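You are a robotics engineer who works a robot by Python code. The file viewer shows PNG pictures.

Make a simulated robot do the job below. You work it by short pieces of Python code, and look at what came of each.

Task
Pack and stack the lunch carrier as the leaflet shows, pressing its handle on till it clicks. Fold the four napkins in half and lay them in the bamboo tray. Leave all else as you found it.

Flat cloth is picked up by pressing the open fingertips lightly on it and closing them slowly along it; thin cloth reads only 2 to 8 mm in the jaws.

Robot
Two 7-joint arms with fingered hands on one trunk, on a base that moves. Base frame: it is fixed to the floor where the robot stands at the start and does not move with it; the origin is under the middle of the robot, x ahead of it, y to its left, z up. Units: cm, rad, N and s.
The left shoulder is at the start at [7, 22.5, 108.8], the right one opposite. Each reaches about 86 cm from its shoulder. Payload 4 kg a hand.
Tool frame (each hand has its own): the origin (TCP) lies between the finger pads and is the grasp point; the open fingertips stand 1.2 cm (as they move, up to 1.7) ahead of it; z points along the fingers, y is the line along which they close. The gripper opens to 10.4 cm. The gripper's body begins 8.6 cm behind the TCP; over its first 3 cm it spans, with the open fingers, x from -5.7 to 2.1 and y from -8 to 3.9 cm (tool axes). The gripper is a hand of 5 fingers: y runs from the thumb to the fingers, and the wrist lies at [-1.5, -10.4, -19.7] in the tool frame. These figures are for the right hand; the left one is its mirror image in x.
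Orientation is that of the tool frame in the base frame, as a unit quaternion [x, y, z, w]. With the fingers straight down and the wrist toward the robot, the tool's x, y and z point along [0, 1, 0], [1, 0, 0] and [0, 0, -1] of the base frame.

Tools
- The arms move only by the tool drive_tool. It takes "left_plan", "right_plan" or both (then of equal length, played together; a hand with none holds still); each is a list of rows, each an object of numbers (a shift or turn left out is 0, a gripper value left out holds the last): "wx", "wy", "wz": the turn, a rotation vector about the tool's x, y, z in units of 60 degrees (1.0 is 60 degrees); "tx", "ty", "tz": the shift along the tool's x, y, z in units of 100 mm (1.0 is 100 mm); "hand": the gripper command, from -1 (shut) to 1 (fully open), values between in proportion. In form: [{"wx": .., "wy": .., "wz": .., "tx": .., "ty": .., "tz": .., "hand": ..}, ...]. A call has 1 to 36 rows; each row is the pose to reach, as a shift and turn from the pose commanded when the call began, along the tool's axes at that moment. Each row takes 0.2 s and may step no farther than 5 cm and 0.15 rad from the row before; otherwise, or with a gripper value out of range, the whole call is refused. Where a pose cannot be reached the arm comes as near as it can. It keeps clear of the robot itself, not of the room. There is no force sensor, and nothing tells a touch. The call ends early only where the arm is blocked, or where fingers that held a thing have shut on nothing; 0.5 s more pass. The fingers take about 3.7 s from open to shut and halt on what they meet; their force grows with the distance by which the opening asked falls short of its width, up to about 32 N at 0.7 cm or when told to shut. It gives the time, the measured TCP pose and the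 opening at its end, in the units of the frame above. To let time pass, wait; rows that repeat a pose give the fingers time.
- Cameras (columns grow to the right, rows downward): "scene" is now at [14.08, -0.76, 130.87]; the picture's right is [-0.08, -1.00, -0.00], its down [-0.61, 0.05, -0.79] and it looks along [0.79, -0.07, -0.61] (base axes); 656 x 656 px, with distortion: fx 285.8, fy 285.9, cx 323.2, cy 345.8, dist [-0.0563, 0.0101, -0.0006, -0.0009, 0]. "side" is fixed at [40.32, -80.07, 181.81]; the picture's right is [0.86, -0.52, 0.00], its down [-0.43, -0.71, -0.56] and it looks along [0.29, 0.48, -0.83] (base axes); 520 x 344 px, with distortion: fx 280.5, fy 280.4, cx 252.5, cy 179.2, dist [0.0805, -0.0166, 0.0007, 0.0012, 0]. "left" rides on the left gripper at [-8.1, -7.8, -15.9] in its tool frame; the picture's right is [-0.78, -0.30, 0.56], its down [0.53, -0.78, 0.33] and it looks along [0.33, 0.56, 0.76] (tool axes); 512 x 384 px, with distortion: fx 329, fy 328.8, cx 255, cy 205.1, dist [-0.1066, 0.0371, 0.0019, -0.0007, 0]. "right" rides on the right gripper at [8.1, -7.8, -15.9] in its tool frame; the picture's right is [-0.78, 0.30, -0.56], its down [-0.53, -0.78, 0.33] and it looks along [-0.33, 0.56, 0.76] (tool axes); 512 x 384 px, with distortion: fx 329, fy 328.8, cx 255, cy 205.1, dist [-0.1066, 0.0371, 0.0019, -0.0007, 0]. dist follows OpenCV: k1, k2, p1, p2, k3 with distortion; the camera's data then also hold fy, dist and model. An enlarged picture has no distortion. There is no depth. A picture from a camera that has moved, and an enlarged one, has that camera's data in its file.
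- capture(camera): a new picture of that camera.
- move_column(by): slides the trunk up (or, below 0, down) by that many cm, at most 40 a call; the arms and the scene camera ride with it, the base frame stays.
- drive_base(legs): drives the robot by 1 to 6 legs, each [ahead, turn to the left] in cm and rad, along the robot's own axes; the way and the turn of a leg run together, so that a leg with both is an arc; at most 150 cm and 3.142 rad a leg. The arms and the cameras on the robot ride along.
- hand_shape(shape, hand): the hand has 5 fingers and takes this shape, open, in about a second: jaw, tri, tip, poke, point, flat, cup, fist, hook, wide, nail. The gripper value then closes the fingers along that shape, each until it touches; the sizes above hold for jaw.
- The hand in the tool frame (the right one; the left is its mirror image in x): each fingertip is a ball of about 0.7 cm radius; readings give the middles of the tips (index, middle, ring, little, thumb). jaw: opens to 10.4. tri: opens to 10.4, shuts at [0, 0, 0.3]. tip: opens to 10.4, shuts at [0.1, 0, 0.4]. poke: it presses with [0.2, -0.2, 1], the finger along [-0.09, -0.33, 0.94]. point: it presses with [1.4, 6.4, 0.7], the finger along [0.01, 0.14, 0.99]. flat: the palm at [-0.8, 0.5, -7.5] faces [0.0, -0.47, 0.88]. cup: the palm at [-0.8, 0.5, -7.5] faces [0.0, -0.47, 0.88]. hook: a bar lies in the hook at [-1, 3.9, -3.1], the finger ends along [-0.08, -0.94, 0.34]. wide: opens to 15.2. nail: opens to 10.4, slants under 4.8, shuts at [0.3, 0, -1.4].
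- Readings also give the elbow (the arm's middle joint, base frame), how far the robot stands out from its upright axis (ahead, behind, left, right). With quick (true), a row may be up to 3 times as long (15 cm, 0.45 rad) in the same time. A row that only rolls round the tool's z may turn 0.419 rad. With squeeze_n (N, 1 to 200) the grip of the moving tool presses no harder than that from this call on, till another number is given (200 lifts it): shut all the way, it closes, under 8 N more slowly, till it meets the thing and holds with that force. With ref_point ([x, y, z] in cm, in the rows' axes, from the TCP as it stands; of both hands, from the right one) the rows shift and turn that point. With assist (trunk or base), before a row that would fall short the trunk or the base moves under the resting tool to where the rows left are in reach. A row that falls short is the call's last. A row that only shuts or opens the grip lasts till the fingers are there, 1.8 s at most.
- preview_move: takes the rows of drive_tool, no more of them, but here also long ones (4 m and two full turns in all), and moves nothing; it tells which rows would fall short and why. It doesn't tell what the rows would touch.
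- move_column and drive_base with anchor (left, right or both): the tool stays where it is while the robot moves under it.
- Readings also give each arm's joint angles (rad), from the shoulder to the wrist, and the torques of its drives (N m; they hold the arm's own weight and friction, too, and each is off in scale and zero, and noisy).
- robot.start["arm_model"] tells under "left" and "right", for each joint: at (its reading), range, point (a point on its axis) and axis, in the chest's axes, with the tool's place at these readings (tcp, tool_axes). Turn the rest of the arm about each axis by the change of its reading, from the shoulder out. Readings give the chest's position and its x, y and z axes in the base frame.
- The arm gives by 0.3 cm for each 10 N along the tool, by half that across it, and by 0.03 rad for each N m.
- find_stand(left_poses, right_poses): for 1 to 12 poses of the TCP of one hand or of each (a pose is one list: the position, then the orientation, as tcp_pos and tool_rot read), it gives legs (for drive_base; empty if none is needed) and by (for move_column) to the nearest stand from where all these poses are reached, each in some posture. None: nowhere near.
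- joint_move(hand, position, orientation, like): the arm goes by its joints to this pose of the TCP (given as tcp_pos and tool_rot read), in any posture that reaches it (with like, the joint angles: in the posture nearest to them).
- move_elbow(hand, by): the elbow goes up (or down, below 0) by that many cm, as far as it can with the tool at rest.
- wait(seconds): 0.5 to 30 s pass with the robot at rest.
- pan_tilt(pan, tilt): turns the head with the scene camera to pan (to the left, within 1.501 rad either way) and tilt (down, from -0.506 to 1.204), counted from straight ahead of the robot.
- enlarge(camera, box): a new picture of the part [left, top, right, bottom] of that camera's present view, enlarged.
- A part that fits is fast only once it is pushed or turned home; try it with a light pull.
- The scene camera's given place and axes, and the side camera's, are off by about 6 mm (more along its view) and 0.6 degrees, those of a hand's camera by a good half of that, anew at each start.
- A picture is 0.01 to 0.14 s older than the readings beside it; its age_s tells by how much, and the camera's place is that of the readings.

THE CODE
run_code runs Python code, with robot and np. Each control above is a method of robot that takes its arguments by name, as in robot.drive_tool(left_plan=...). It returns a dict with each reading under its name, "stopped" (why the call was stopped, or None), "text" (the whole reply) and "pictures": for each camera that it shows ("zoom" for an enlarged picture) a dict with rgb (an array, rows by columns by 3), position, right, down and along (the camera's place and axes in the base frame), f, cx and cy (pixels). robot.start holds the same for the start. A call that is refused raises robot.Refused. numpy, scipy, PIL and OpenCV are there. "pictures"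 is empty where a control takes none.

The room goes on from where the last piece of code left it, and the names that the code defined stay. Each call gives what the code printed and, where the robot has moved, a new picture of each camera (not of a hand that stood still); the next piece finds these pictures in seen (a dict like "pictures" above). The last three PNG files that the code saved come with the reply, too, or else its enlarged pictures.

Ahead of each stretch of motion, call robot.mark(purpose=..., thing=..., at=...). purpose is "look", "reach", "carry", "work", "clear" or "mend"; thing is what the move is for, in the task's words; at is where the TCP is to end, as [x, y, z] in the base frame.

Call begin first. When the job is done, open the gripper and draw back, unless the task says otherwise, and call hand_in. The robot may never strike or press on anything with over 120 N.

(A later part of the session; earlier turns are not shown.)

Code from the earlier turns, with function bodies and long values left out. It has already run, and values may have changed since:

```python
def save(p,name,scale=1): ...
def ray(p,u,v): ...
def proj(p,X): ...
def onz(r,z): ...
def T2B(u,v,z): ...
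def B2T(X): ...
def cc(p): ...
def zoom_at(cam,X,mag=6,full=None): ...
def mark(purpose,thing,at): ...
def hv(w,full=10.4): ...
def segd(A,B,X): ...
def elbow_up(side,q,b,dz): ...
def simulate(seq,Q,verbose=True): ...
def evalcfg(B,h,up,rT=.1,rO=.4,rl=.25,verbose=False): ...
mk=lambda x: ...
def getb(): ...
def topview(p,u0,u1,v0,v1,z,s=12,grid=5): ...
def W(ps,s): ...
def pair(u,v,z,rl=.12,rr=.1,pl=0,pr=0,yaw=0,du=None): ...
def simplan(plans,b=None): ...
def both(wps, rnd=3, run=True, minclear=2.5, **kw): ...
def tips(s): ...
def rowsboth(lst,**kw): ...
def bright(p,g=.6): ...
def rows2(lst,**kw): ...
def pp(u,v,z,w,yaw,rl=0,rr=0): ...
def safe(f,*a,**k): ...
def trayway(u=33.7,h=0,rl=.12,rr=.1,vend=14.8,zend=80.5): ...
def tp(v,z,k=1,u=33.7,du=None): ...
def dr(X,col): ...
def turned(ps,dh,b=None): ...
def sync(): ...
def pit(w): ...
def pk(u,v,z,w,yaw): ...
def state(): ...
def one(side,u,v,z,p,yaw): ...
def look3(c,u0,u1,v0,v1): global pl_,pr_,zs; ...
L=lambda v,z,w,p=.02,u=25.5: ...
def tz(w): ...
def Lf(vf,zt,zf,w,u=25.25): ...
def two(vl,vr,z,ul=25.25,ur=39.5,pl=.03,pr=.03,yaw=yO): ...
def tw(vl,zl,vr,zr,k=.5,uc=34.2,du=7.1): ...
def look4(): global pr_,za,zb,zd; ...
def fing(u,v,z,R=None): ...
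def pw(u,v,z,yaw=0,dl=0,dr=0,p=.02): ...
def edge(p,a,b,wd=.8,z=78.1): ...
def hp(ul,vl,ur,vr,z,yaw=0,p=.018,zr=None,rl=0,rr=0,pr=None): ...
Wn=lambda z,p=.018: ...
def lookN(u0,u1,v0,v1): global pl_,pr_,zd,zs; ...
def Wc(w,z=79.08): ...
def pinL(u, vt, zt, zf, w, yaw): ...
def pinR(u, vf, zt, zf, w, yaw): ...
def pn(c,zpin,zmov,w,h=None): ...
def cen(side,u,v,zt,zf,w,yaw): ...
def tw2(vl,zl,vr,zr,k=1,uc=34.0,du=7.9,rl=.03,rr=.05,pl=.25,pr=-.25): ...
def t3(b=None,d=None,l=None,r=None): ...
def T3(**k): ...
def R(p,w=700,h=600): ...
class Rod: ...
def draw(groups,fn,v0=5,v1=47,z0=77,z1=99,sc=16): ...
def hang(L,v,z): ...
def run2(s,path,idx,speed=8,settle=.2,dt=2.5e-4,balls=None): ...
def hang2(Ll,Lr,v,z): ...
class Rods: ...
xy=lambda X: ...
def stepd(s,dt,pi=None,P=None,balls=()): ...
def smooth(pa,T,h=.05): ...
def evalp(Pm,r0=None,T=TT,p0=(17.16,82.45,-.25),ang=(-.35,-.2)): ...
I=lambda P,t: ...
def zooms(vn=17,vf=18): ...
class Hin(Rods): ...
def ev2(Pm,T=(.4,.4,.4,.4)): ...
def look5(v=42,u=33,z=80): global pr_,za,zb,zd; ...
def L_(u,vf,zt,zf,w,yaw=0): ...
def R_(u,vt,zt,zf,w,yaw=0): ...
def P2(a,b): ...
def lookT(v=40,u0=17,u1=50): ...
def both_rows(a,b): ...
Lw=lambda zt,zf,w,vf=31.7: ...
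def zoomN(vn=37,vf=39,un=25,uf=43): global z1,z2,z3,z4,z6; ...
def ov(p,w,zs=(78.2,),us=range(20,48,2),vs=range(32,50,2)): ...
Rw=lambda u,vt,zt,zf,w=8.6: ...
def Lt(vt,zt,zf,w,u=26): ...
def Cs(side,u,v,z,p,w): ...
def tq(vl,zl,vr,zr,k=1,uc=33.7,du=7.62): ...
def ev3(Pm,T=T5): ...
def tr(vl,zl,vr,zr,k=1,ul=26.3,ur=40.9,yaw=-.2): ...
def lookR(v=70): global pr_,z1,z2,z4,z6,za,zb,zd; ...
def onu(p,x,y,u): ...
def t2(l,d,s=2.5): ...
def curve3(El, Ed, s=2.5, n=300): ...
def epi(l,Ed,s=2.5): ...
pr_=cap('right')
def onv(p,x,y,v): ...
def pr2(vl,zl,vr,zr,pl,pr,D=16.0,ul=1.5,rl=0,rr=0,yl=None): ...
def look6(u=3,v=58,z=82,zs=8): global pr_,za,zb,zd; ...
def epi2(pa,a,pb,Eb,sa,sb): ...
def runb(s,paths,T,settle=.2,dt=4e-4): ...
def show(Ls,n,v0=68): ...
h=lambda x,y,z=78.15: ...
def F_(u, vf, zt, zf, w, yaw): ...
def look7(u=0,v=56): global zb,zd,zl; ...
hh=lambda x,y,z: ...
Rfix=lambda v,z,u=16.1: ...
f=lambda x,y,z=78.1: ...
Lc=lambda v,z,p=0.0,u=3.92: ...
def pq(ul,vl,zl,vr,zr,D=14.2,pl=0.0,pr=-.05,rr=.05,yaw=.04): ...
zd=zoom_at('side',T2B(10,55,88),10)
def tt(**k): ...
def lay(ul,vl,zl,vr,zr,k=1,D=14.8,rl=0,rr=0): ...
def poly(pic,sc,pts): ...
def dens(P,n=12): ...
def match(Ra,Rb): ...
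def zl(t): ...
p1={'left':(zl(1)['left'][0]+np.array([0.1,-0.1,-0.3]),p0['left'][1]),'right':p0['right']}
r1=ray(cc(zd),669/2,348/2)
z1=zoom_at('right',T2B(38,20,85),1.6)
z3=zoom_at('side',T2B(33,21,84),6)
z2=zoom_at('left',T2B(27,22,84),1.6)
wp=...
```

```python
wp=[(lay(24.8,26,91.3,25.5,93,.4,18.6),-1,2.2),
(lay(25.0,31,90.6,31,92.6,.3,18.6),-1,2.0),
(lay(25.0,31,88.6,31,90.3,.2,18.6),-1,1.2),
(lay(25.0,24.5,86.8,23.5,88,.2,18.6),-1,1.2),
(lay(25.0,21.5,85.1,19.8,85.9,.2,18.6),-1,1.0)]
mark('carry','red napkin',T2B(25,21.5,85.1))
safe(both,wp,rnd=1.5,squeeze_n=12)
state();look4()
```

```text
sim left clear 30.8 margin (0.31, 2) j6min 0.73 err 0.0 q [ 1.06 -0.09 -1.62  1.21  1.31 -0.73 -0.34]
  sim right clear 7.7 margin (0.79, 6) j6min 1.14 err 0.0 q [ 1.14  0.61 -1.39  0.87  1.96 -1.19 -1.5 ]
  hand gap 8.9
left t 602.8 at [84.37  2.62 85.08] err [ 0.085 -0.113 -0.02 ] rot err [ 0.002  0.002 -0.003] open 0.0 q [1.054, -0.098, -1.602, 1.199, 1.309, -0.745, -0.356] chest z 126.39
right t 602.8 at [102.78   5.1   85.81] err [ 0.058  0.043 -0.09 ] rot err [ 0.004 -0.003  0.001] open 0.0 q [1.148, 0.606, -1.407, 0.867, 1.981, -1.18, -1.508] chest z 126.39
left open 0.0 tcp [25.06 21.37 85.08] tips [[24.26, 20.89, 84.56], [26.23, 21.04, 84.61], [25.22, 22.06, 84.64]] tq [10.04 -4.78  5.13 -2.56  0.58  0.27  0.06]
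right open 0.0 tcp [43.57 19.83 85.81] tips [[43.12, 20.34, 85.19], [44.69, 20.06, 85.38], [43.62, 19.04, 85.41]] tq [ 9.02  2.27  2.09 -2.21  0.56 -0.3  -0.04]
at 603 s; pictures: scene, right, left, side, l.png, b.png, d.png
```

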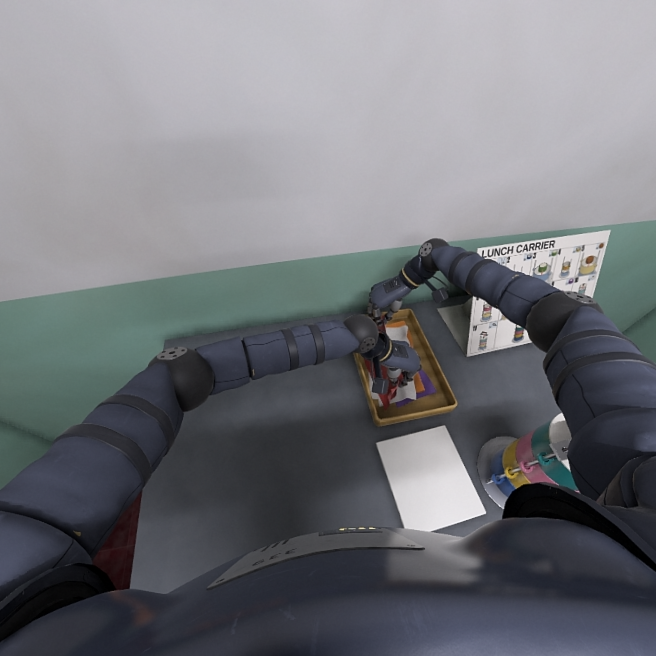

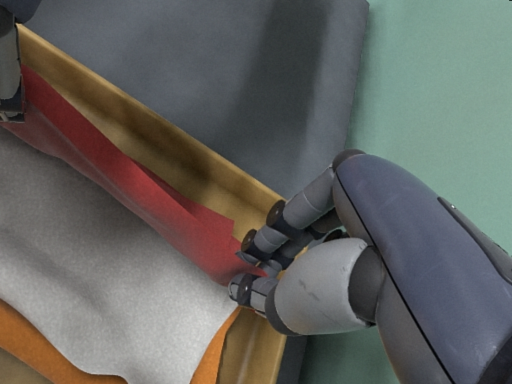

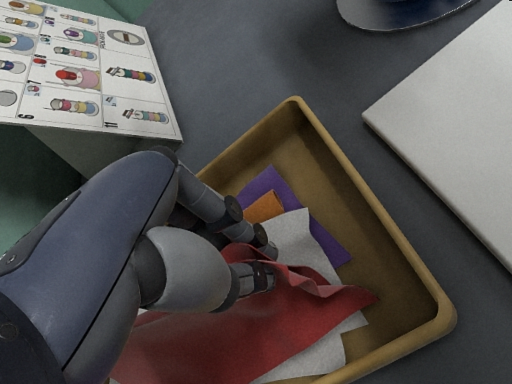

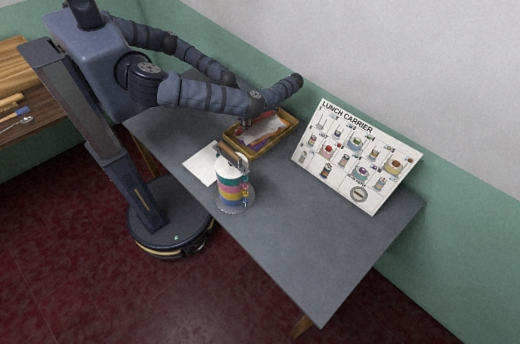

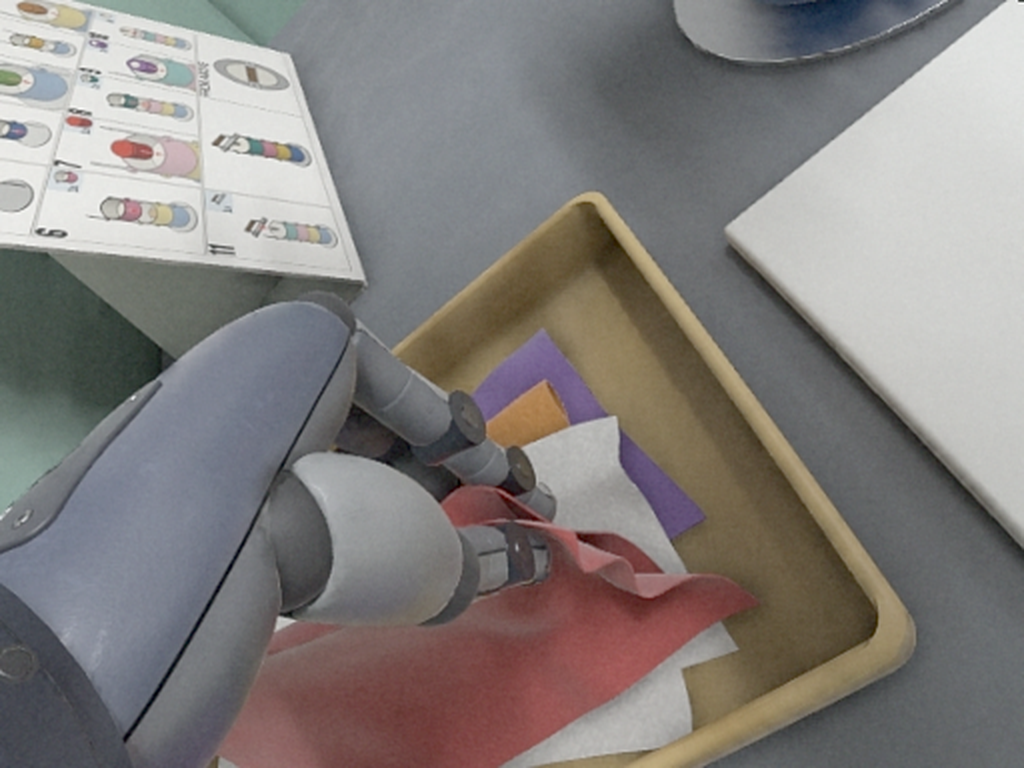

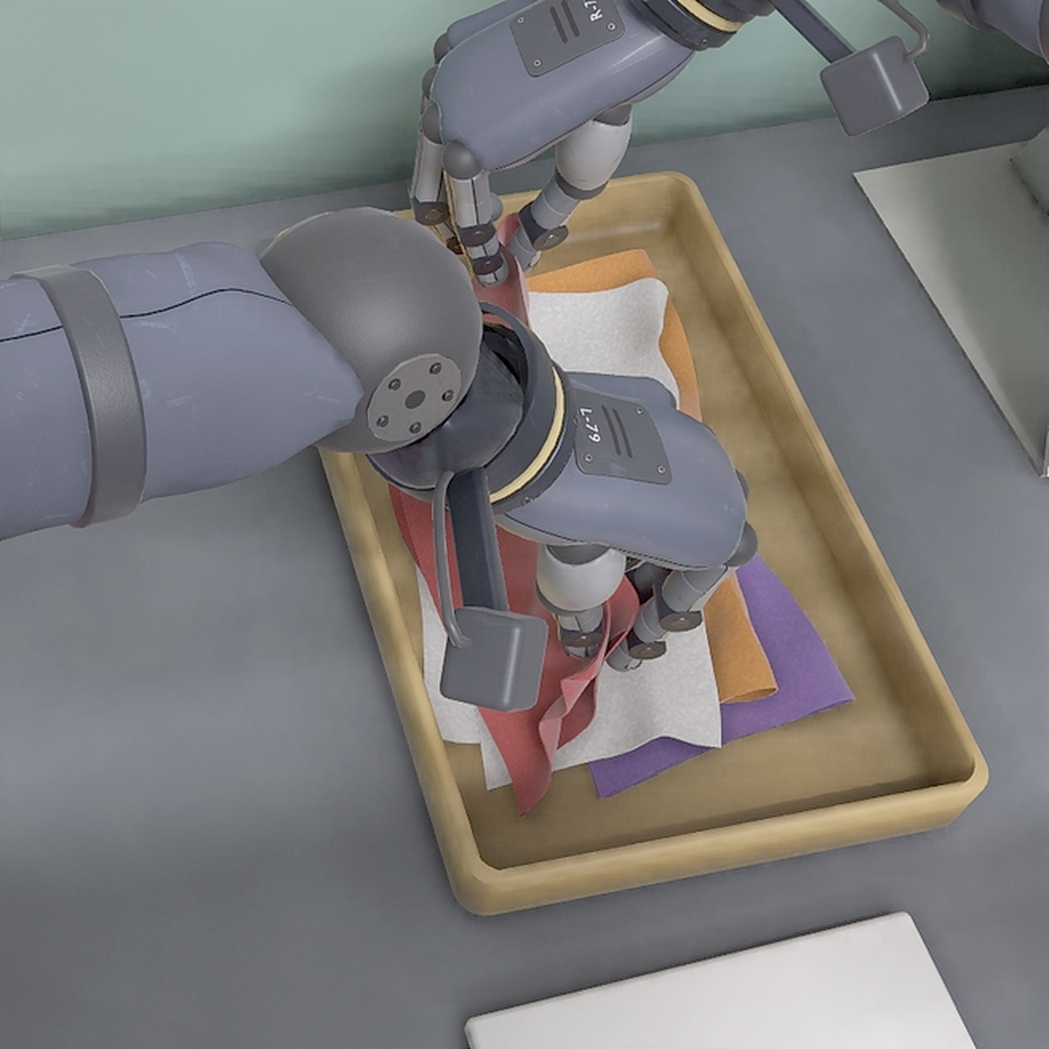

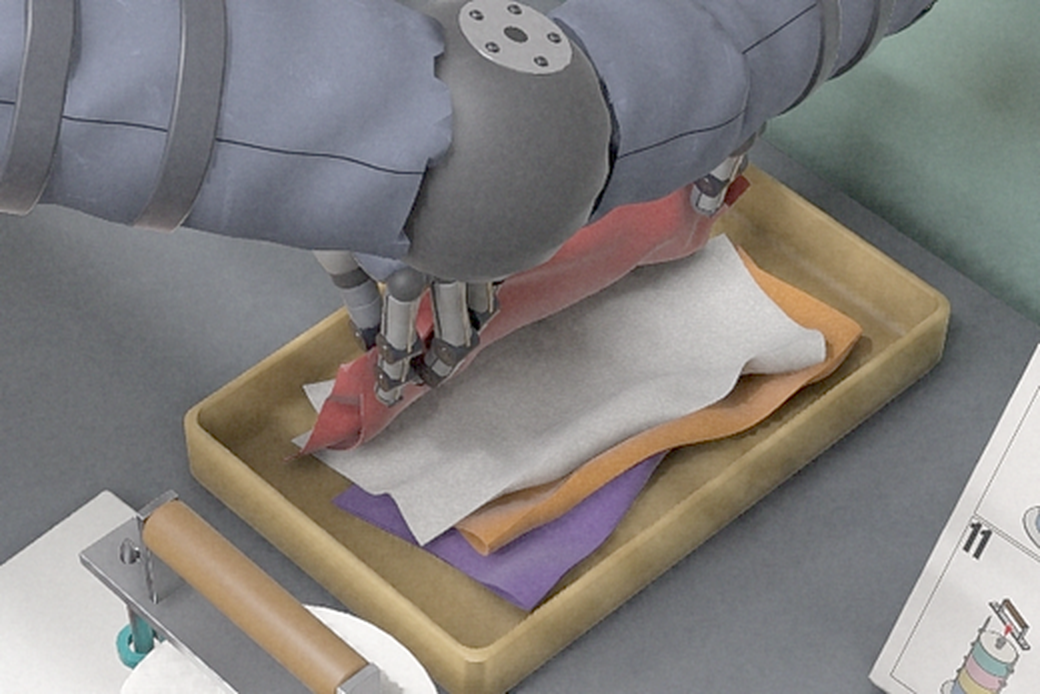

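```python
wp=[(lay(25.0,19.8,83.9,17.8,84.4,.2,18.6),-1,.7),(lay(25.0,18.7,82.5,16.4,82.8,.2,18.6),-1,.6)]
mark('carry','red napkin',T2B(25,18.7,82.5))
safe(both,wp,rnd=1.0,squeeze_n=12)
state();look4()
```

```text
sim left clear 29.1 margin (0.19, 2) j6min 0.71 err 0.0 q [ 1.   -0.21 -1.6   1.01  1.36 -0.71 -0.49]
  sim right clear 5.6 margin (0.67, 4) j6min 1.18 err 0.0 q [ 1.11  0.58 -1.39  0.7   2.01 -1.2  -1.65]
  hand gap 8.9
left t 605.3 at [84.95 -0.05 82.41] err [ 0.062 -0.049 -0.09 ] rot err [-0.001  0.006 -0.003] open 0.0 q [1.009, -0.215, -1.613, 0.993, 1.386, -0.709, -0.504] chest z 126.4
right t 605.3 at [103.53   1.72  82.7 ] err [ 0.125 -0.006 -0.1  ] rot err [ 0.004 -0.002  0.007] open 0.0 q [1.101, 0.565, -1.368, 0.681, 2.002, -1.215, -1.663] chest z 126.4
left open 0.0 tcp [25.05 18.64 82.41] tips [[24.25, 18.17, 81.89], [26.22, 18.29, 81.94], [25.22, 19.33, 81.96]] tq [10.02 -7.08  4.59 -2.23  1.04 -0.12 -0.06]
right open 0.0 tcp [43.58 16.37 82.7 ] tips [[43.13, 16.96, 82.21], [44.7, 16.59, 82.27], [43.61, 15.57, 82.3]] tq [ 9.21  1.78  1.19 -2.44  0.67 -0.22 -0.09]
at 605 s; pictures: scene, right, left, side, l.png, b.png, d.png
```

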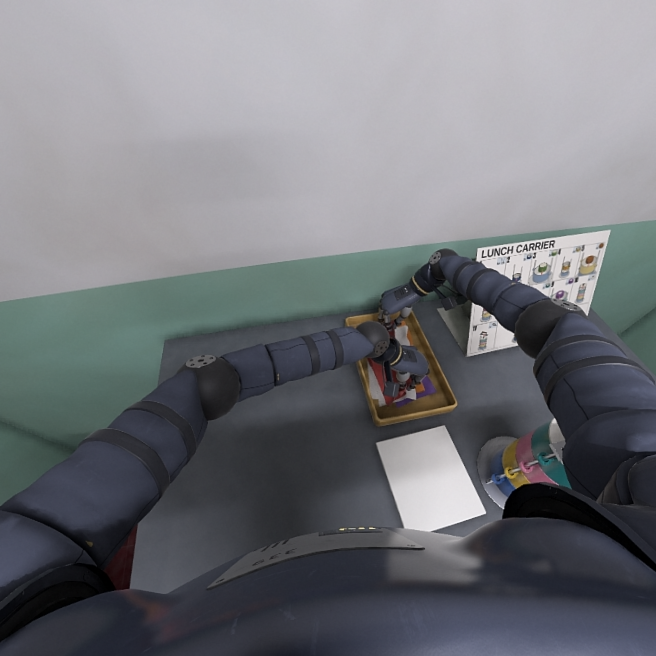

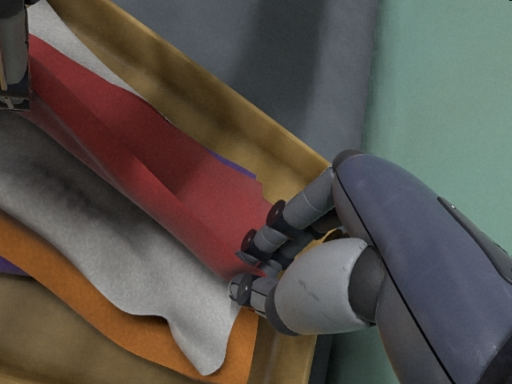

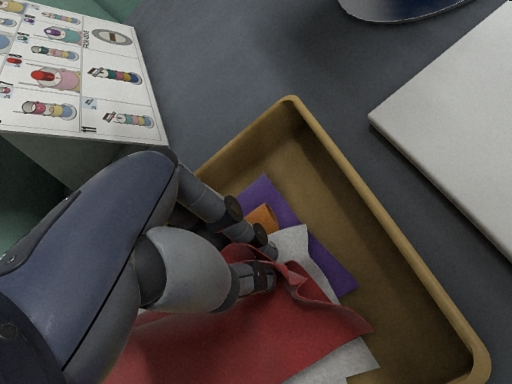

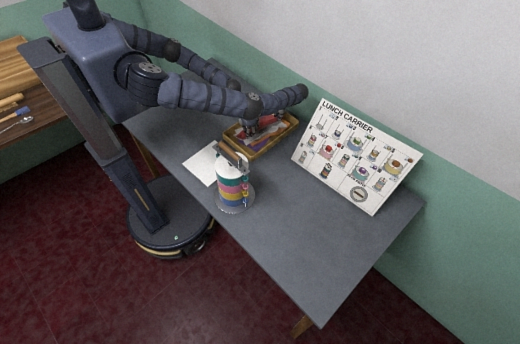

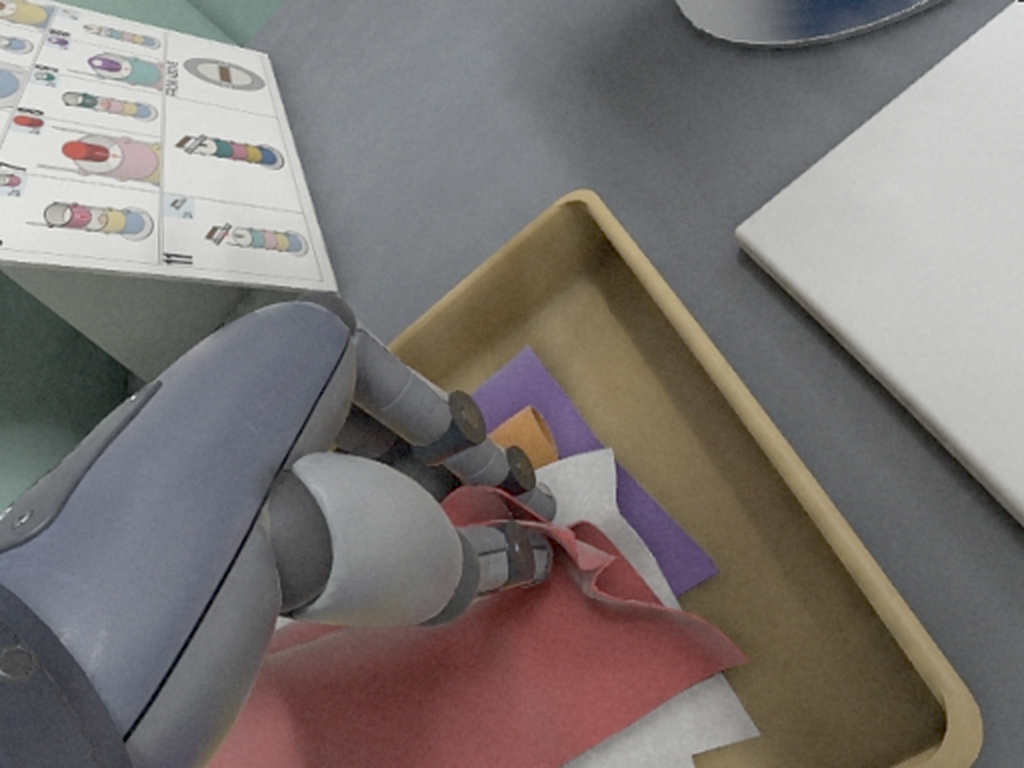

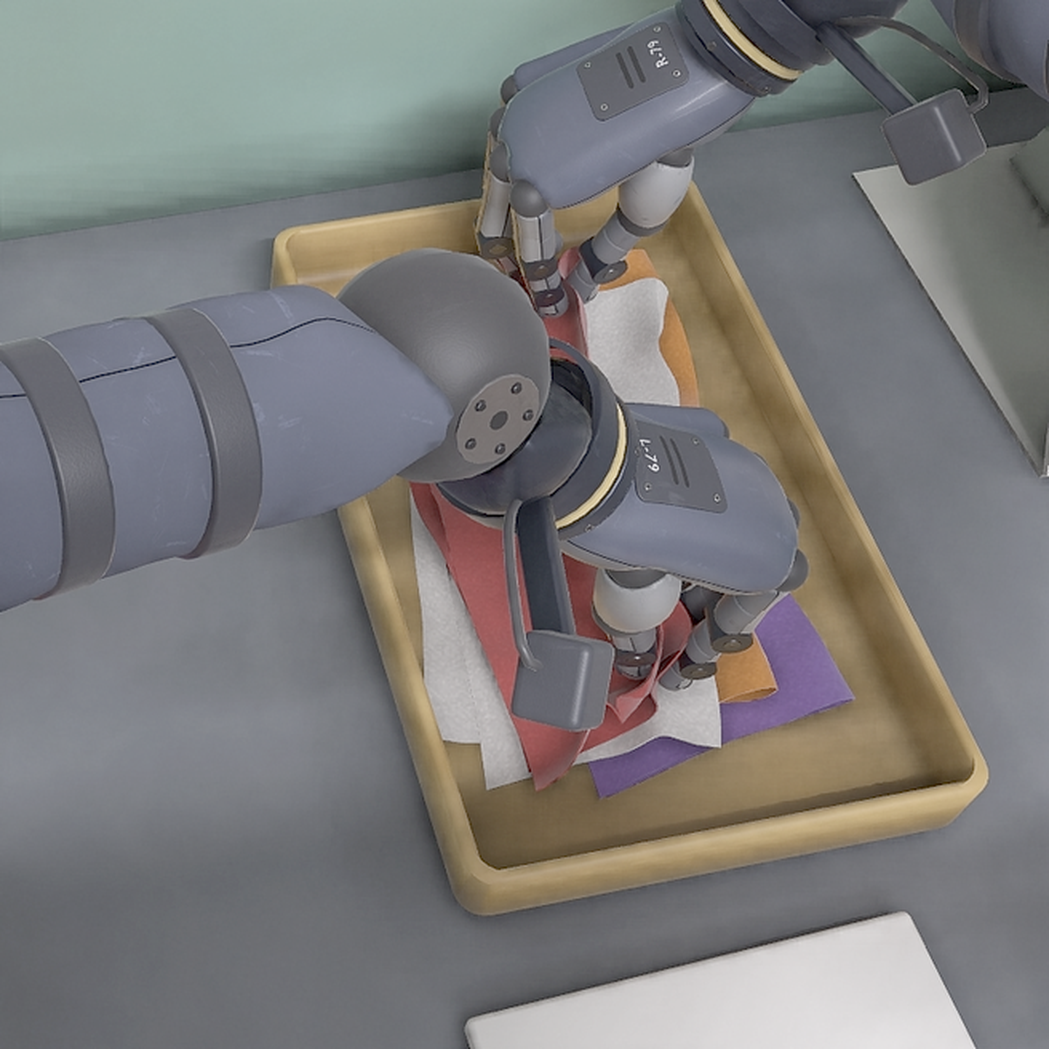

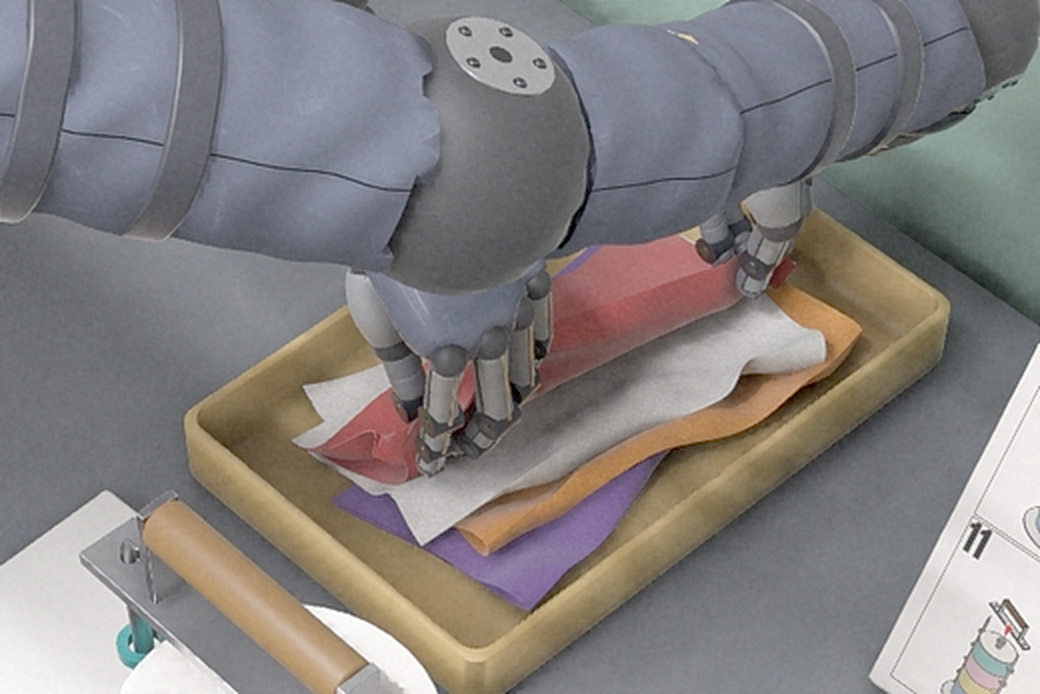

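```python
print('top near',T3(b=(538,791),l=(747,661),d=(305,451)))
z1=zoom_at('left',T2B(24,22,81),2.5);save(bright(z1),'z1.png',2)
z2=zoom_at('right',T2B(41,22,81),2.2);save(bright(z2),'z2.png',2)
z3=zoom_at('side',T2B(28,21,81),6);save(bright(z3),'z3.png',2.4)
```

```text
top near (array([21.45, 24.27, 79.56]), [0.07, 0.18, 0.12])
at 605 s; pictures: z1.png, z2.png, z3.png
```

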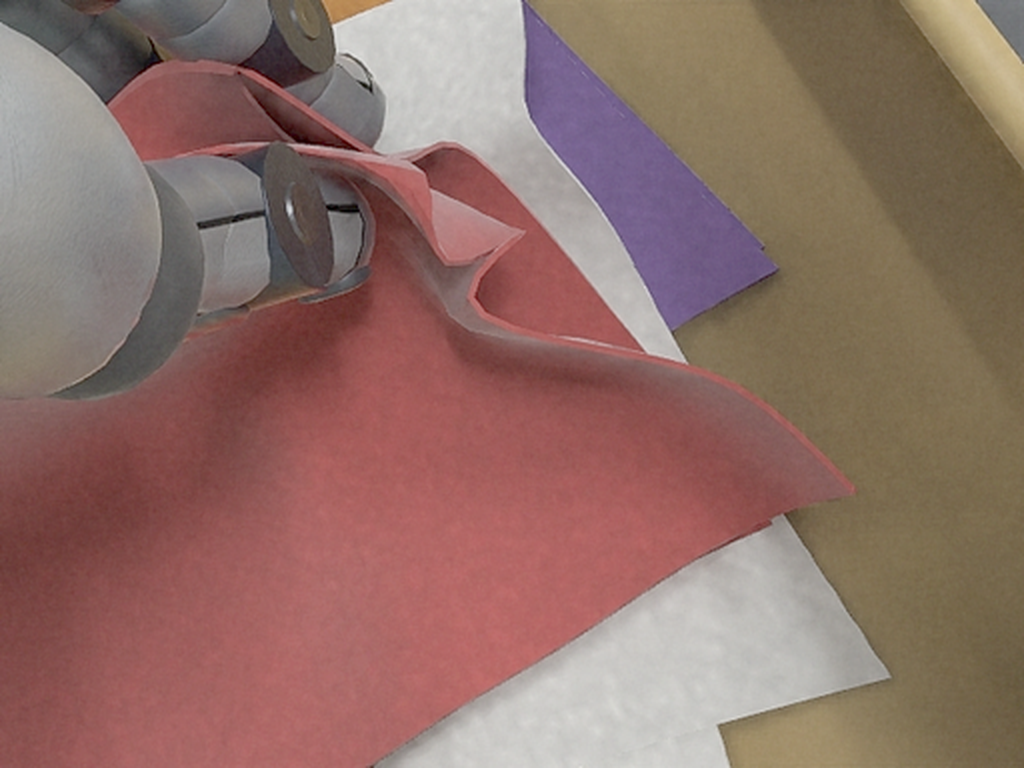

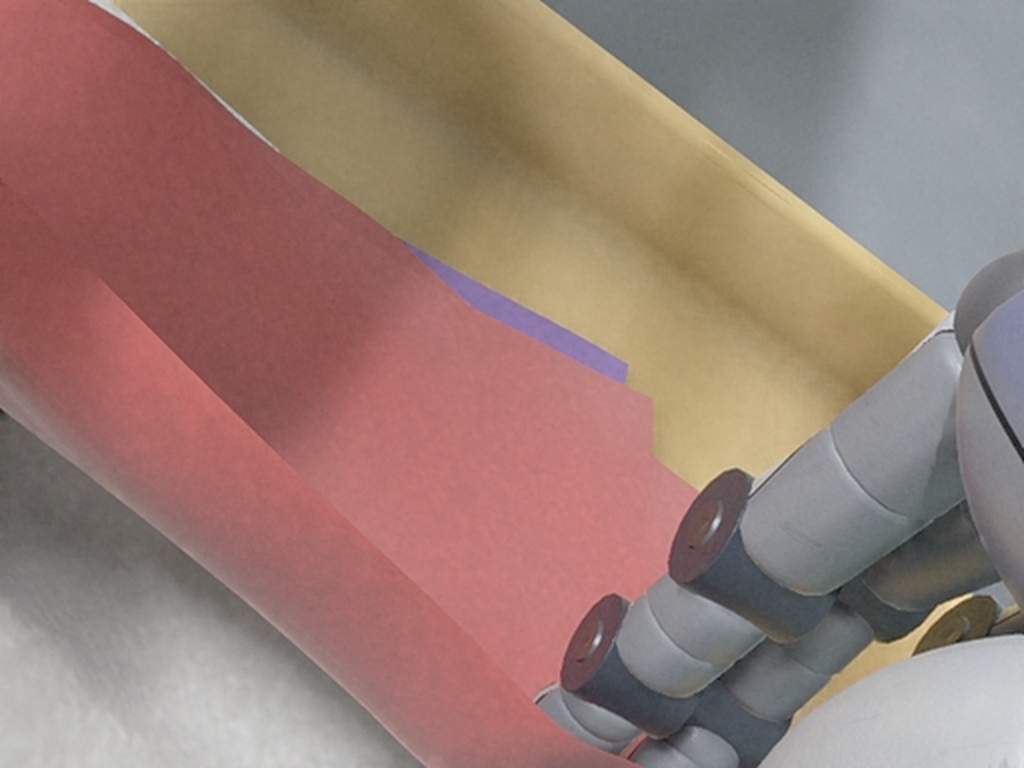

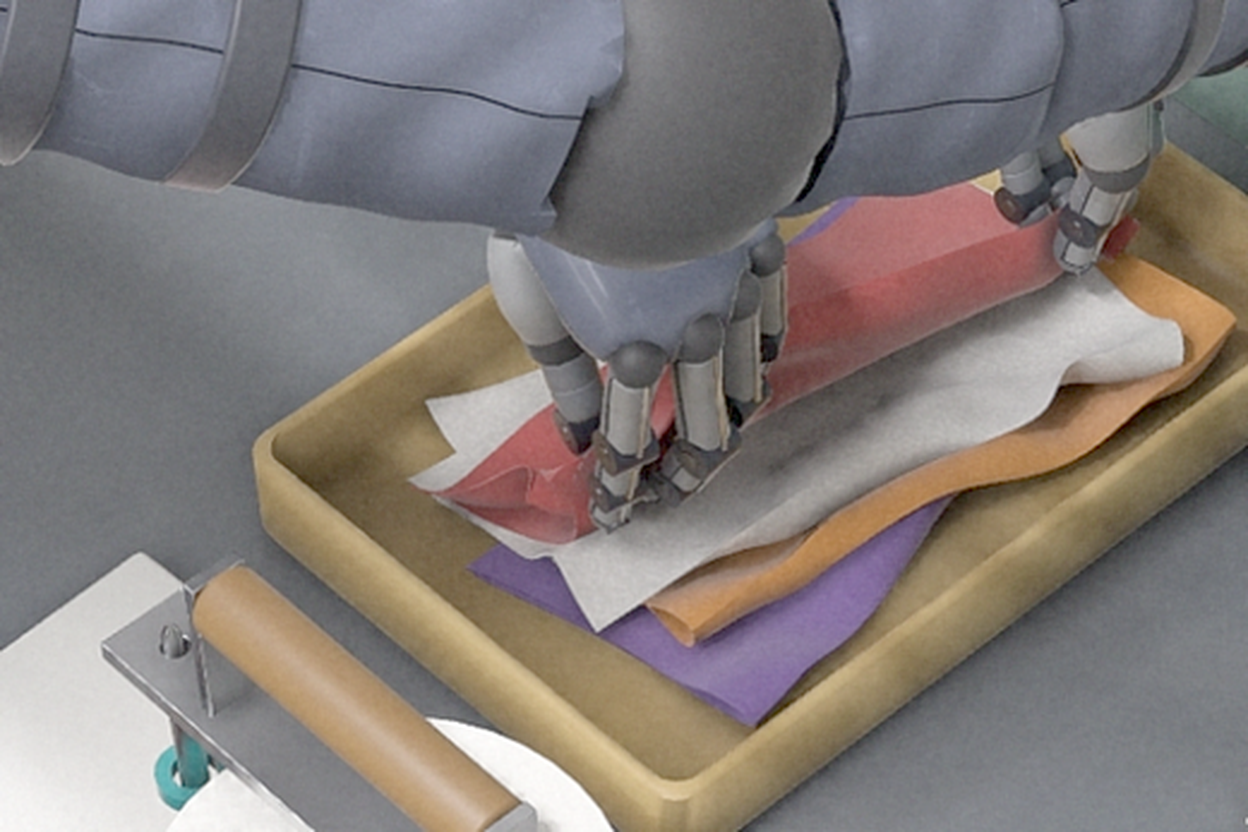

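```python
def rel(dv,dz,k): return lay(25.0,18.7-dv,82.5+dz,16.4-dv,82.8+dz,k,18.6)
lst=[(rel(2.0*t,.4*t,.2+.3*t),(hv(4),hv(4))) for t in np.linspace(0,1,8)[1:]]
lst+=[(rel(2.0+2.4*t,.4+1.5*t,.5+.3*t),(hv(4),hv(4))) for t in np.linspace(0,1,6)[1:]]
lst+=[(rel(4.4+a,1.9+b,.8),(hv(4),hv(4))) for a,b in((.4,.8),(.5,2),(.3,3.6),(0,5.3),(-.4,7),(-.8,8.3))]
pl={s:[(*W(ps,s),h[i]) for ps,h in lst] for i,s in enumerate(('left','right'))}
o=simplan(pl)
assert o['right']>2.5
mark('clear','red napkin',T2B(25,15.1,92.7))
safe(rows2,lst)
state();look4()
```

```text
sim left clear 27.8 margin (0.12, 2) j6min 0.62 err 0.0 q [ 1.12 -0.19 -1.52  1.16  1.4  -0.71 -0.39]
  sim right clear 4.1 margin (0.67, 4) j6min 1.21 err 0.0 q [ 1.3   0.73 -1.45  0.97  1.88 -1.31 -1.39]
  hand gap 8.8
left t 610.0 at [85.71 -3.56 92.61] err [ 0.047 -0.043 -0.09 ] rot err [ 0.001  0.005 -0.001] open 3.89 q [1.112, -0.194, -1.51, 1.154, 1.398, -0.717, -0.396] chest z 126.37
right t 610.0 at [104.19  -1.66  92.94] err [ 0.01   0.129 -0.06 ] rot err [ 0.001 -0.004  0.002] open 4.02 q [1.297, 0.733, -1.445, 0.983, 1.878, -1.302, -1.393] chest z 126.37
left open 3.89 tcp [25.04 15.05 92.61] tips [[24.26, 12.41, 92.79], [25.97, 12.26, 92.84], [25.19, 17.76, 91.7]] tq [11.43 -5.64  5.31 -2.79  0.54  0.3  -0.05]
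right open 4.02 tcp [43.49 12.92 92.94] tips [[42.97, 15.53, 92.03], [44.71, 15.43, 91.97], [43.3, 10.11, 93.21]] tq [ 8.27  1.68  2.1  -2.5   0.53 -0.3   0.05]
at 610 s; pictures: scene, right, left, side, l.png, b.png, d.png
```

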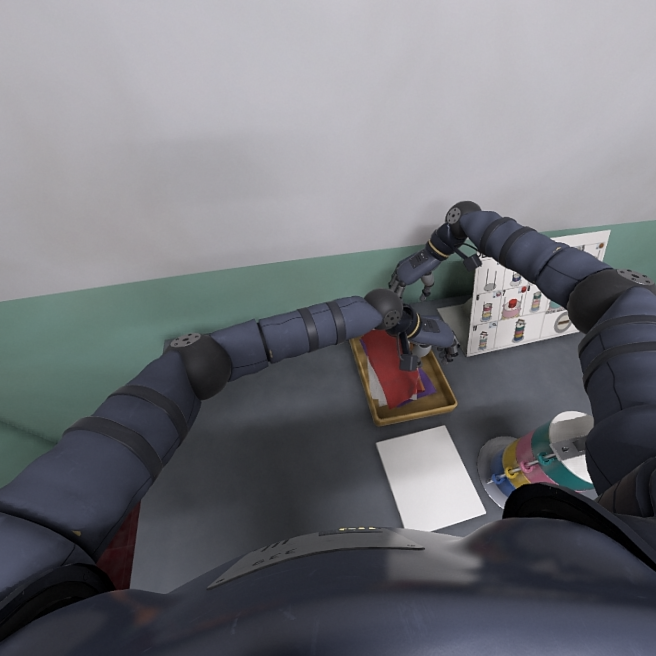

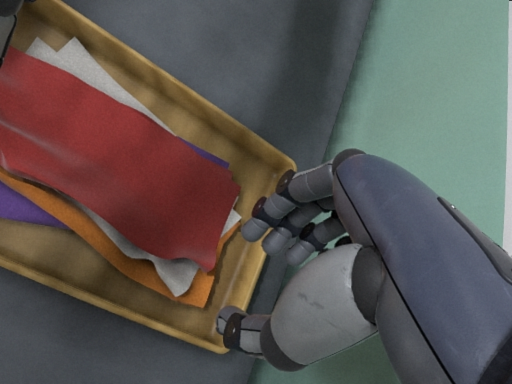

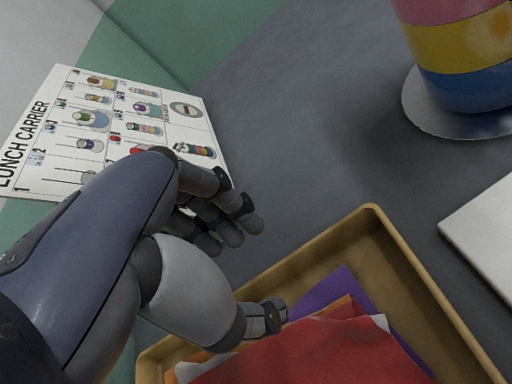

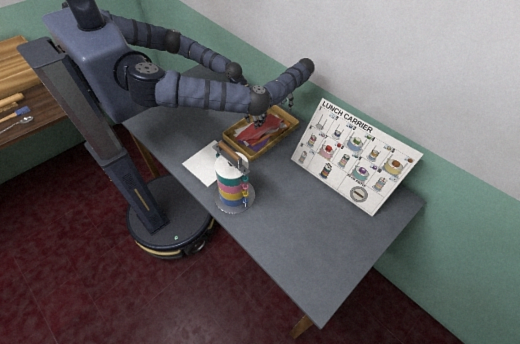

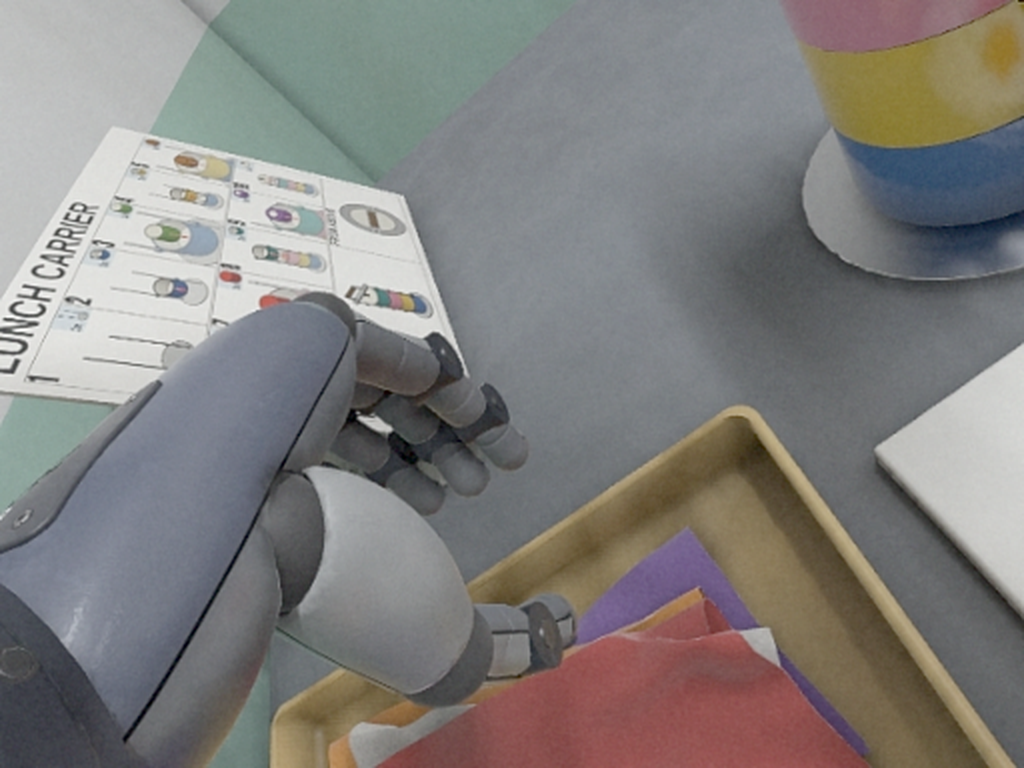

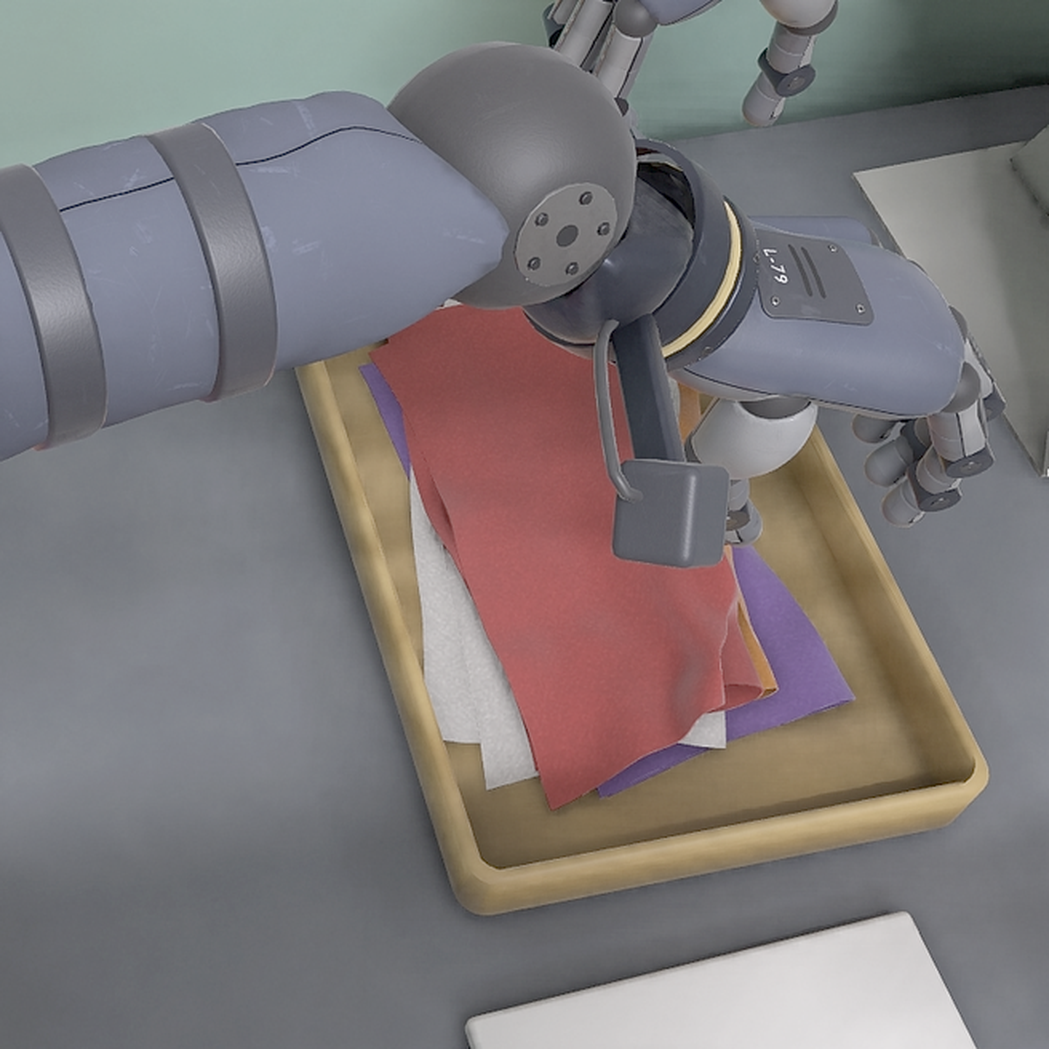

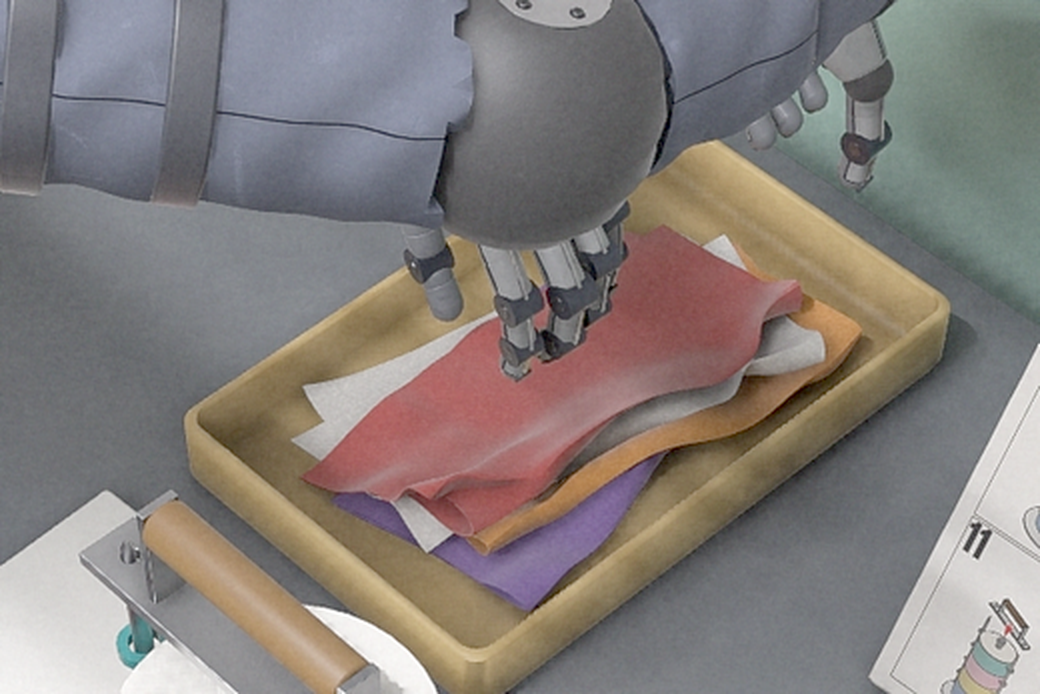

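```python
print('top near',T3(b=(553,810),d=(301,479)))
print('near upper ridge',T3(b=(720,712),d=(412,488),l=(738,630)))
print('near fold',T3(b=(762,688),d=(472,532),l=(706,598)))
print('far fold',T3(d=(800,282),r=(207*2,272*2)) if False else '')
z1=zoom_at('right',T2B(35,19,81),1.5);save(bright(z1),'z1.png',2)
z2=zoom_at('scene',T2B(29,20,81),6);save(bright(z2),'z2.png',1.6)
z3=zoom_at('side',T2B(33,19,81),6);save(bright(z3),'z3.png',2.4)
```

```text
top near (array([20.8 , 23.67, 78.67]), [0.01, 0.01])
near upper ridge (array([22.27, 16.99, 82.37]), [0.18, 0.11, 0.28])
near fold (array([23.46, 14.27, 80.6 ]), [0.08, 0.05, 0.05])
far fold
at 610 s; pictures: z1.png, z2.png, z3.png
```

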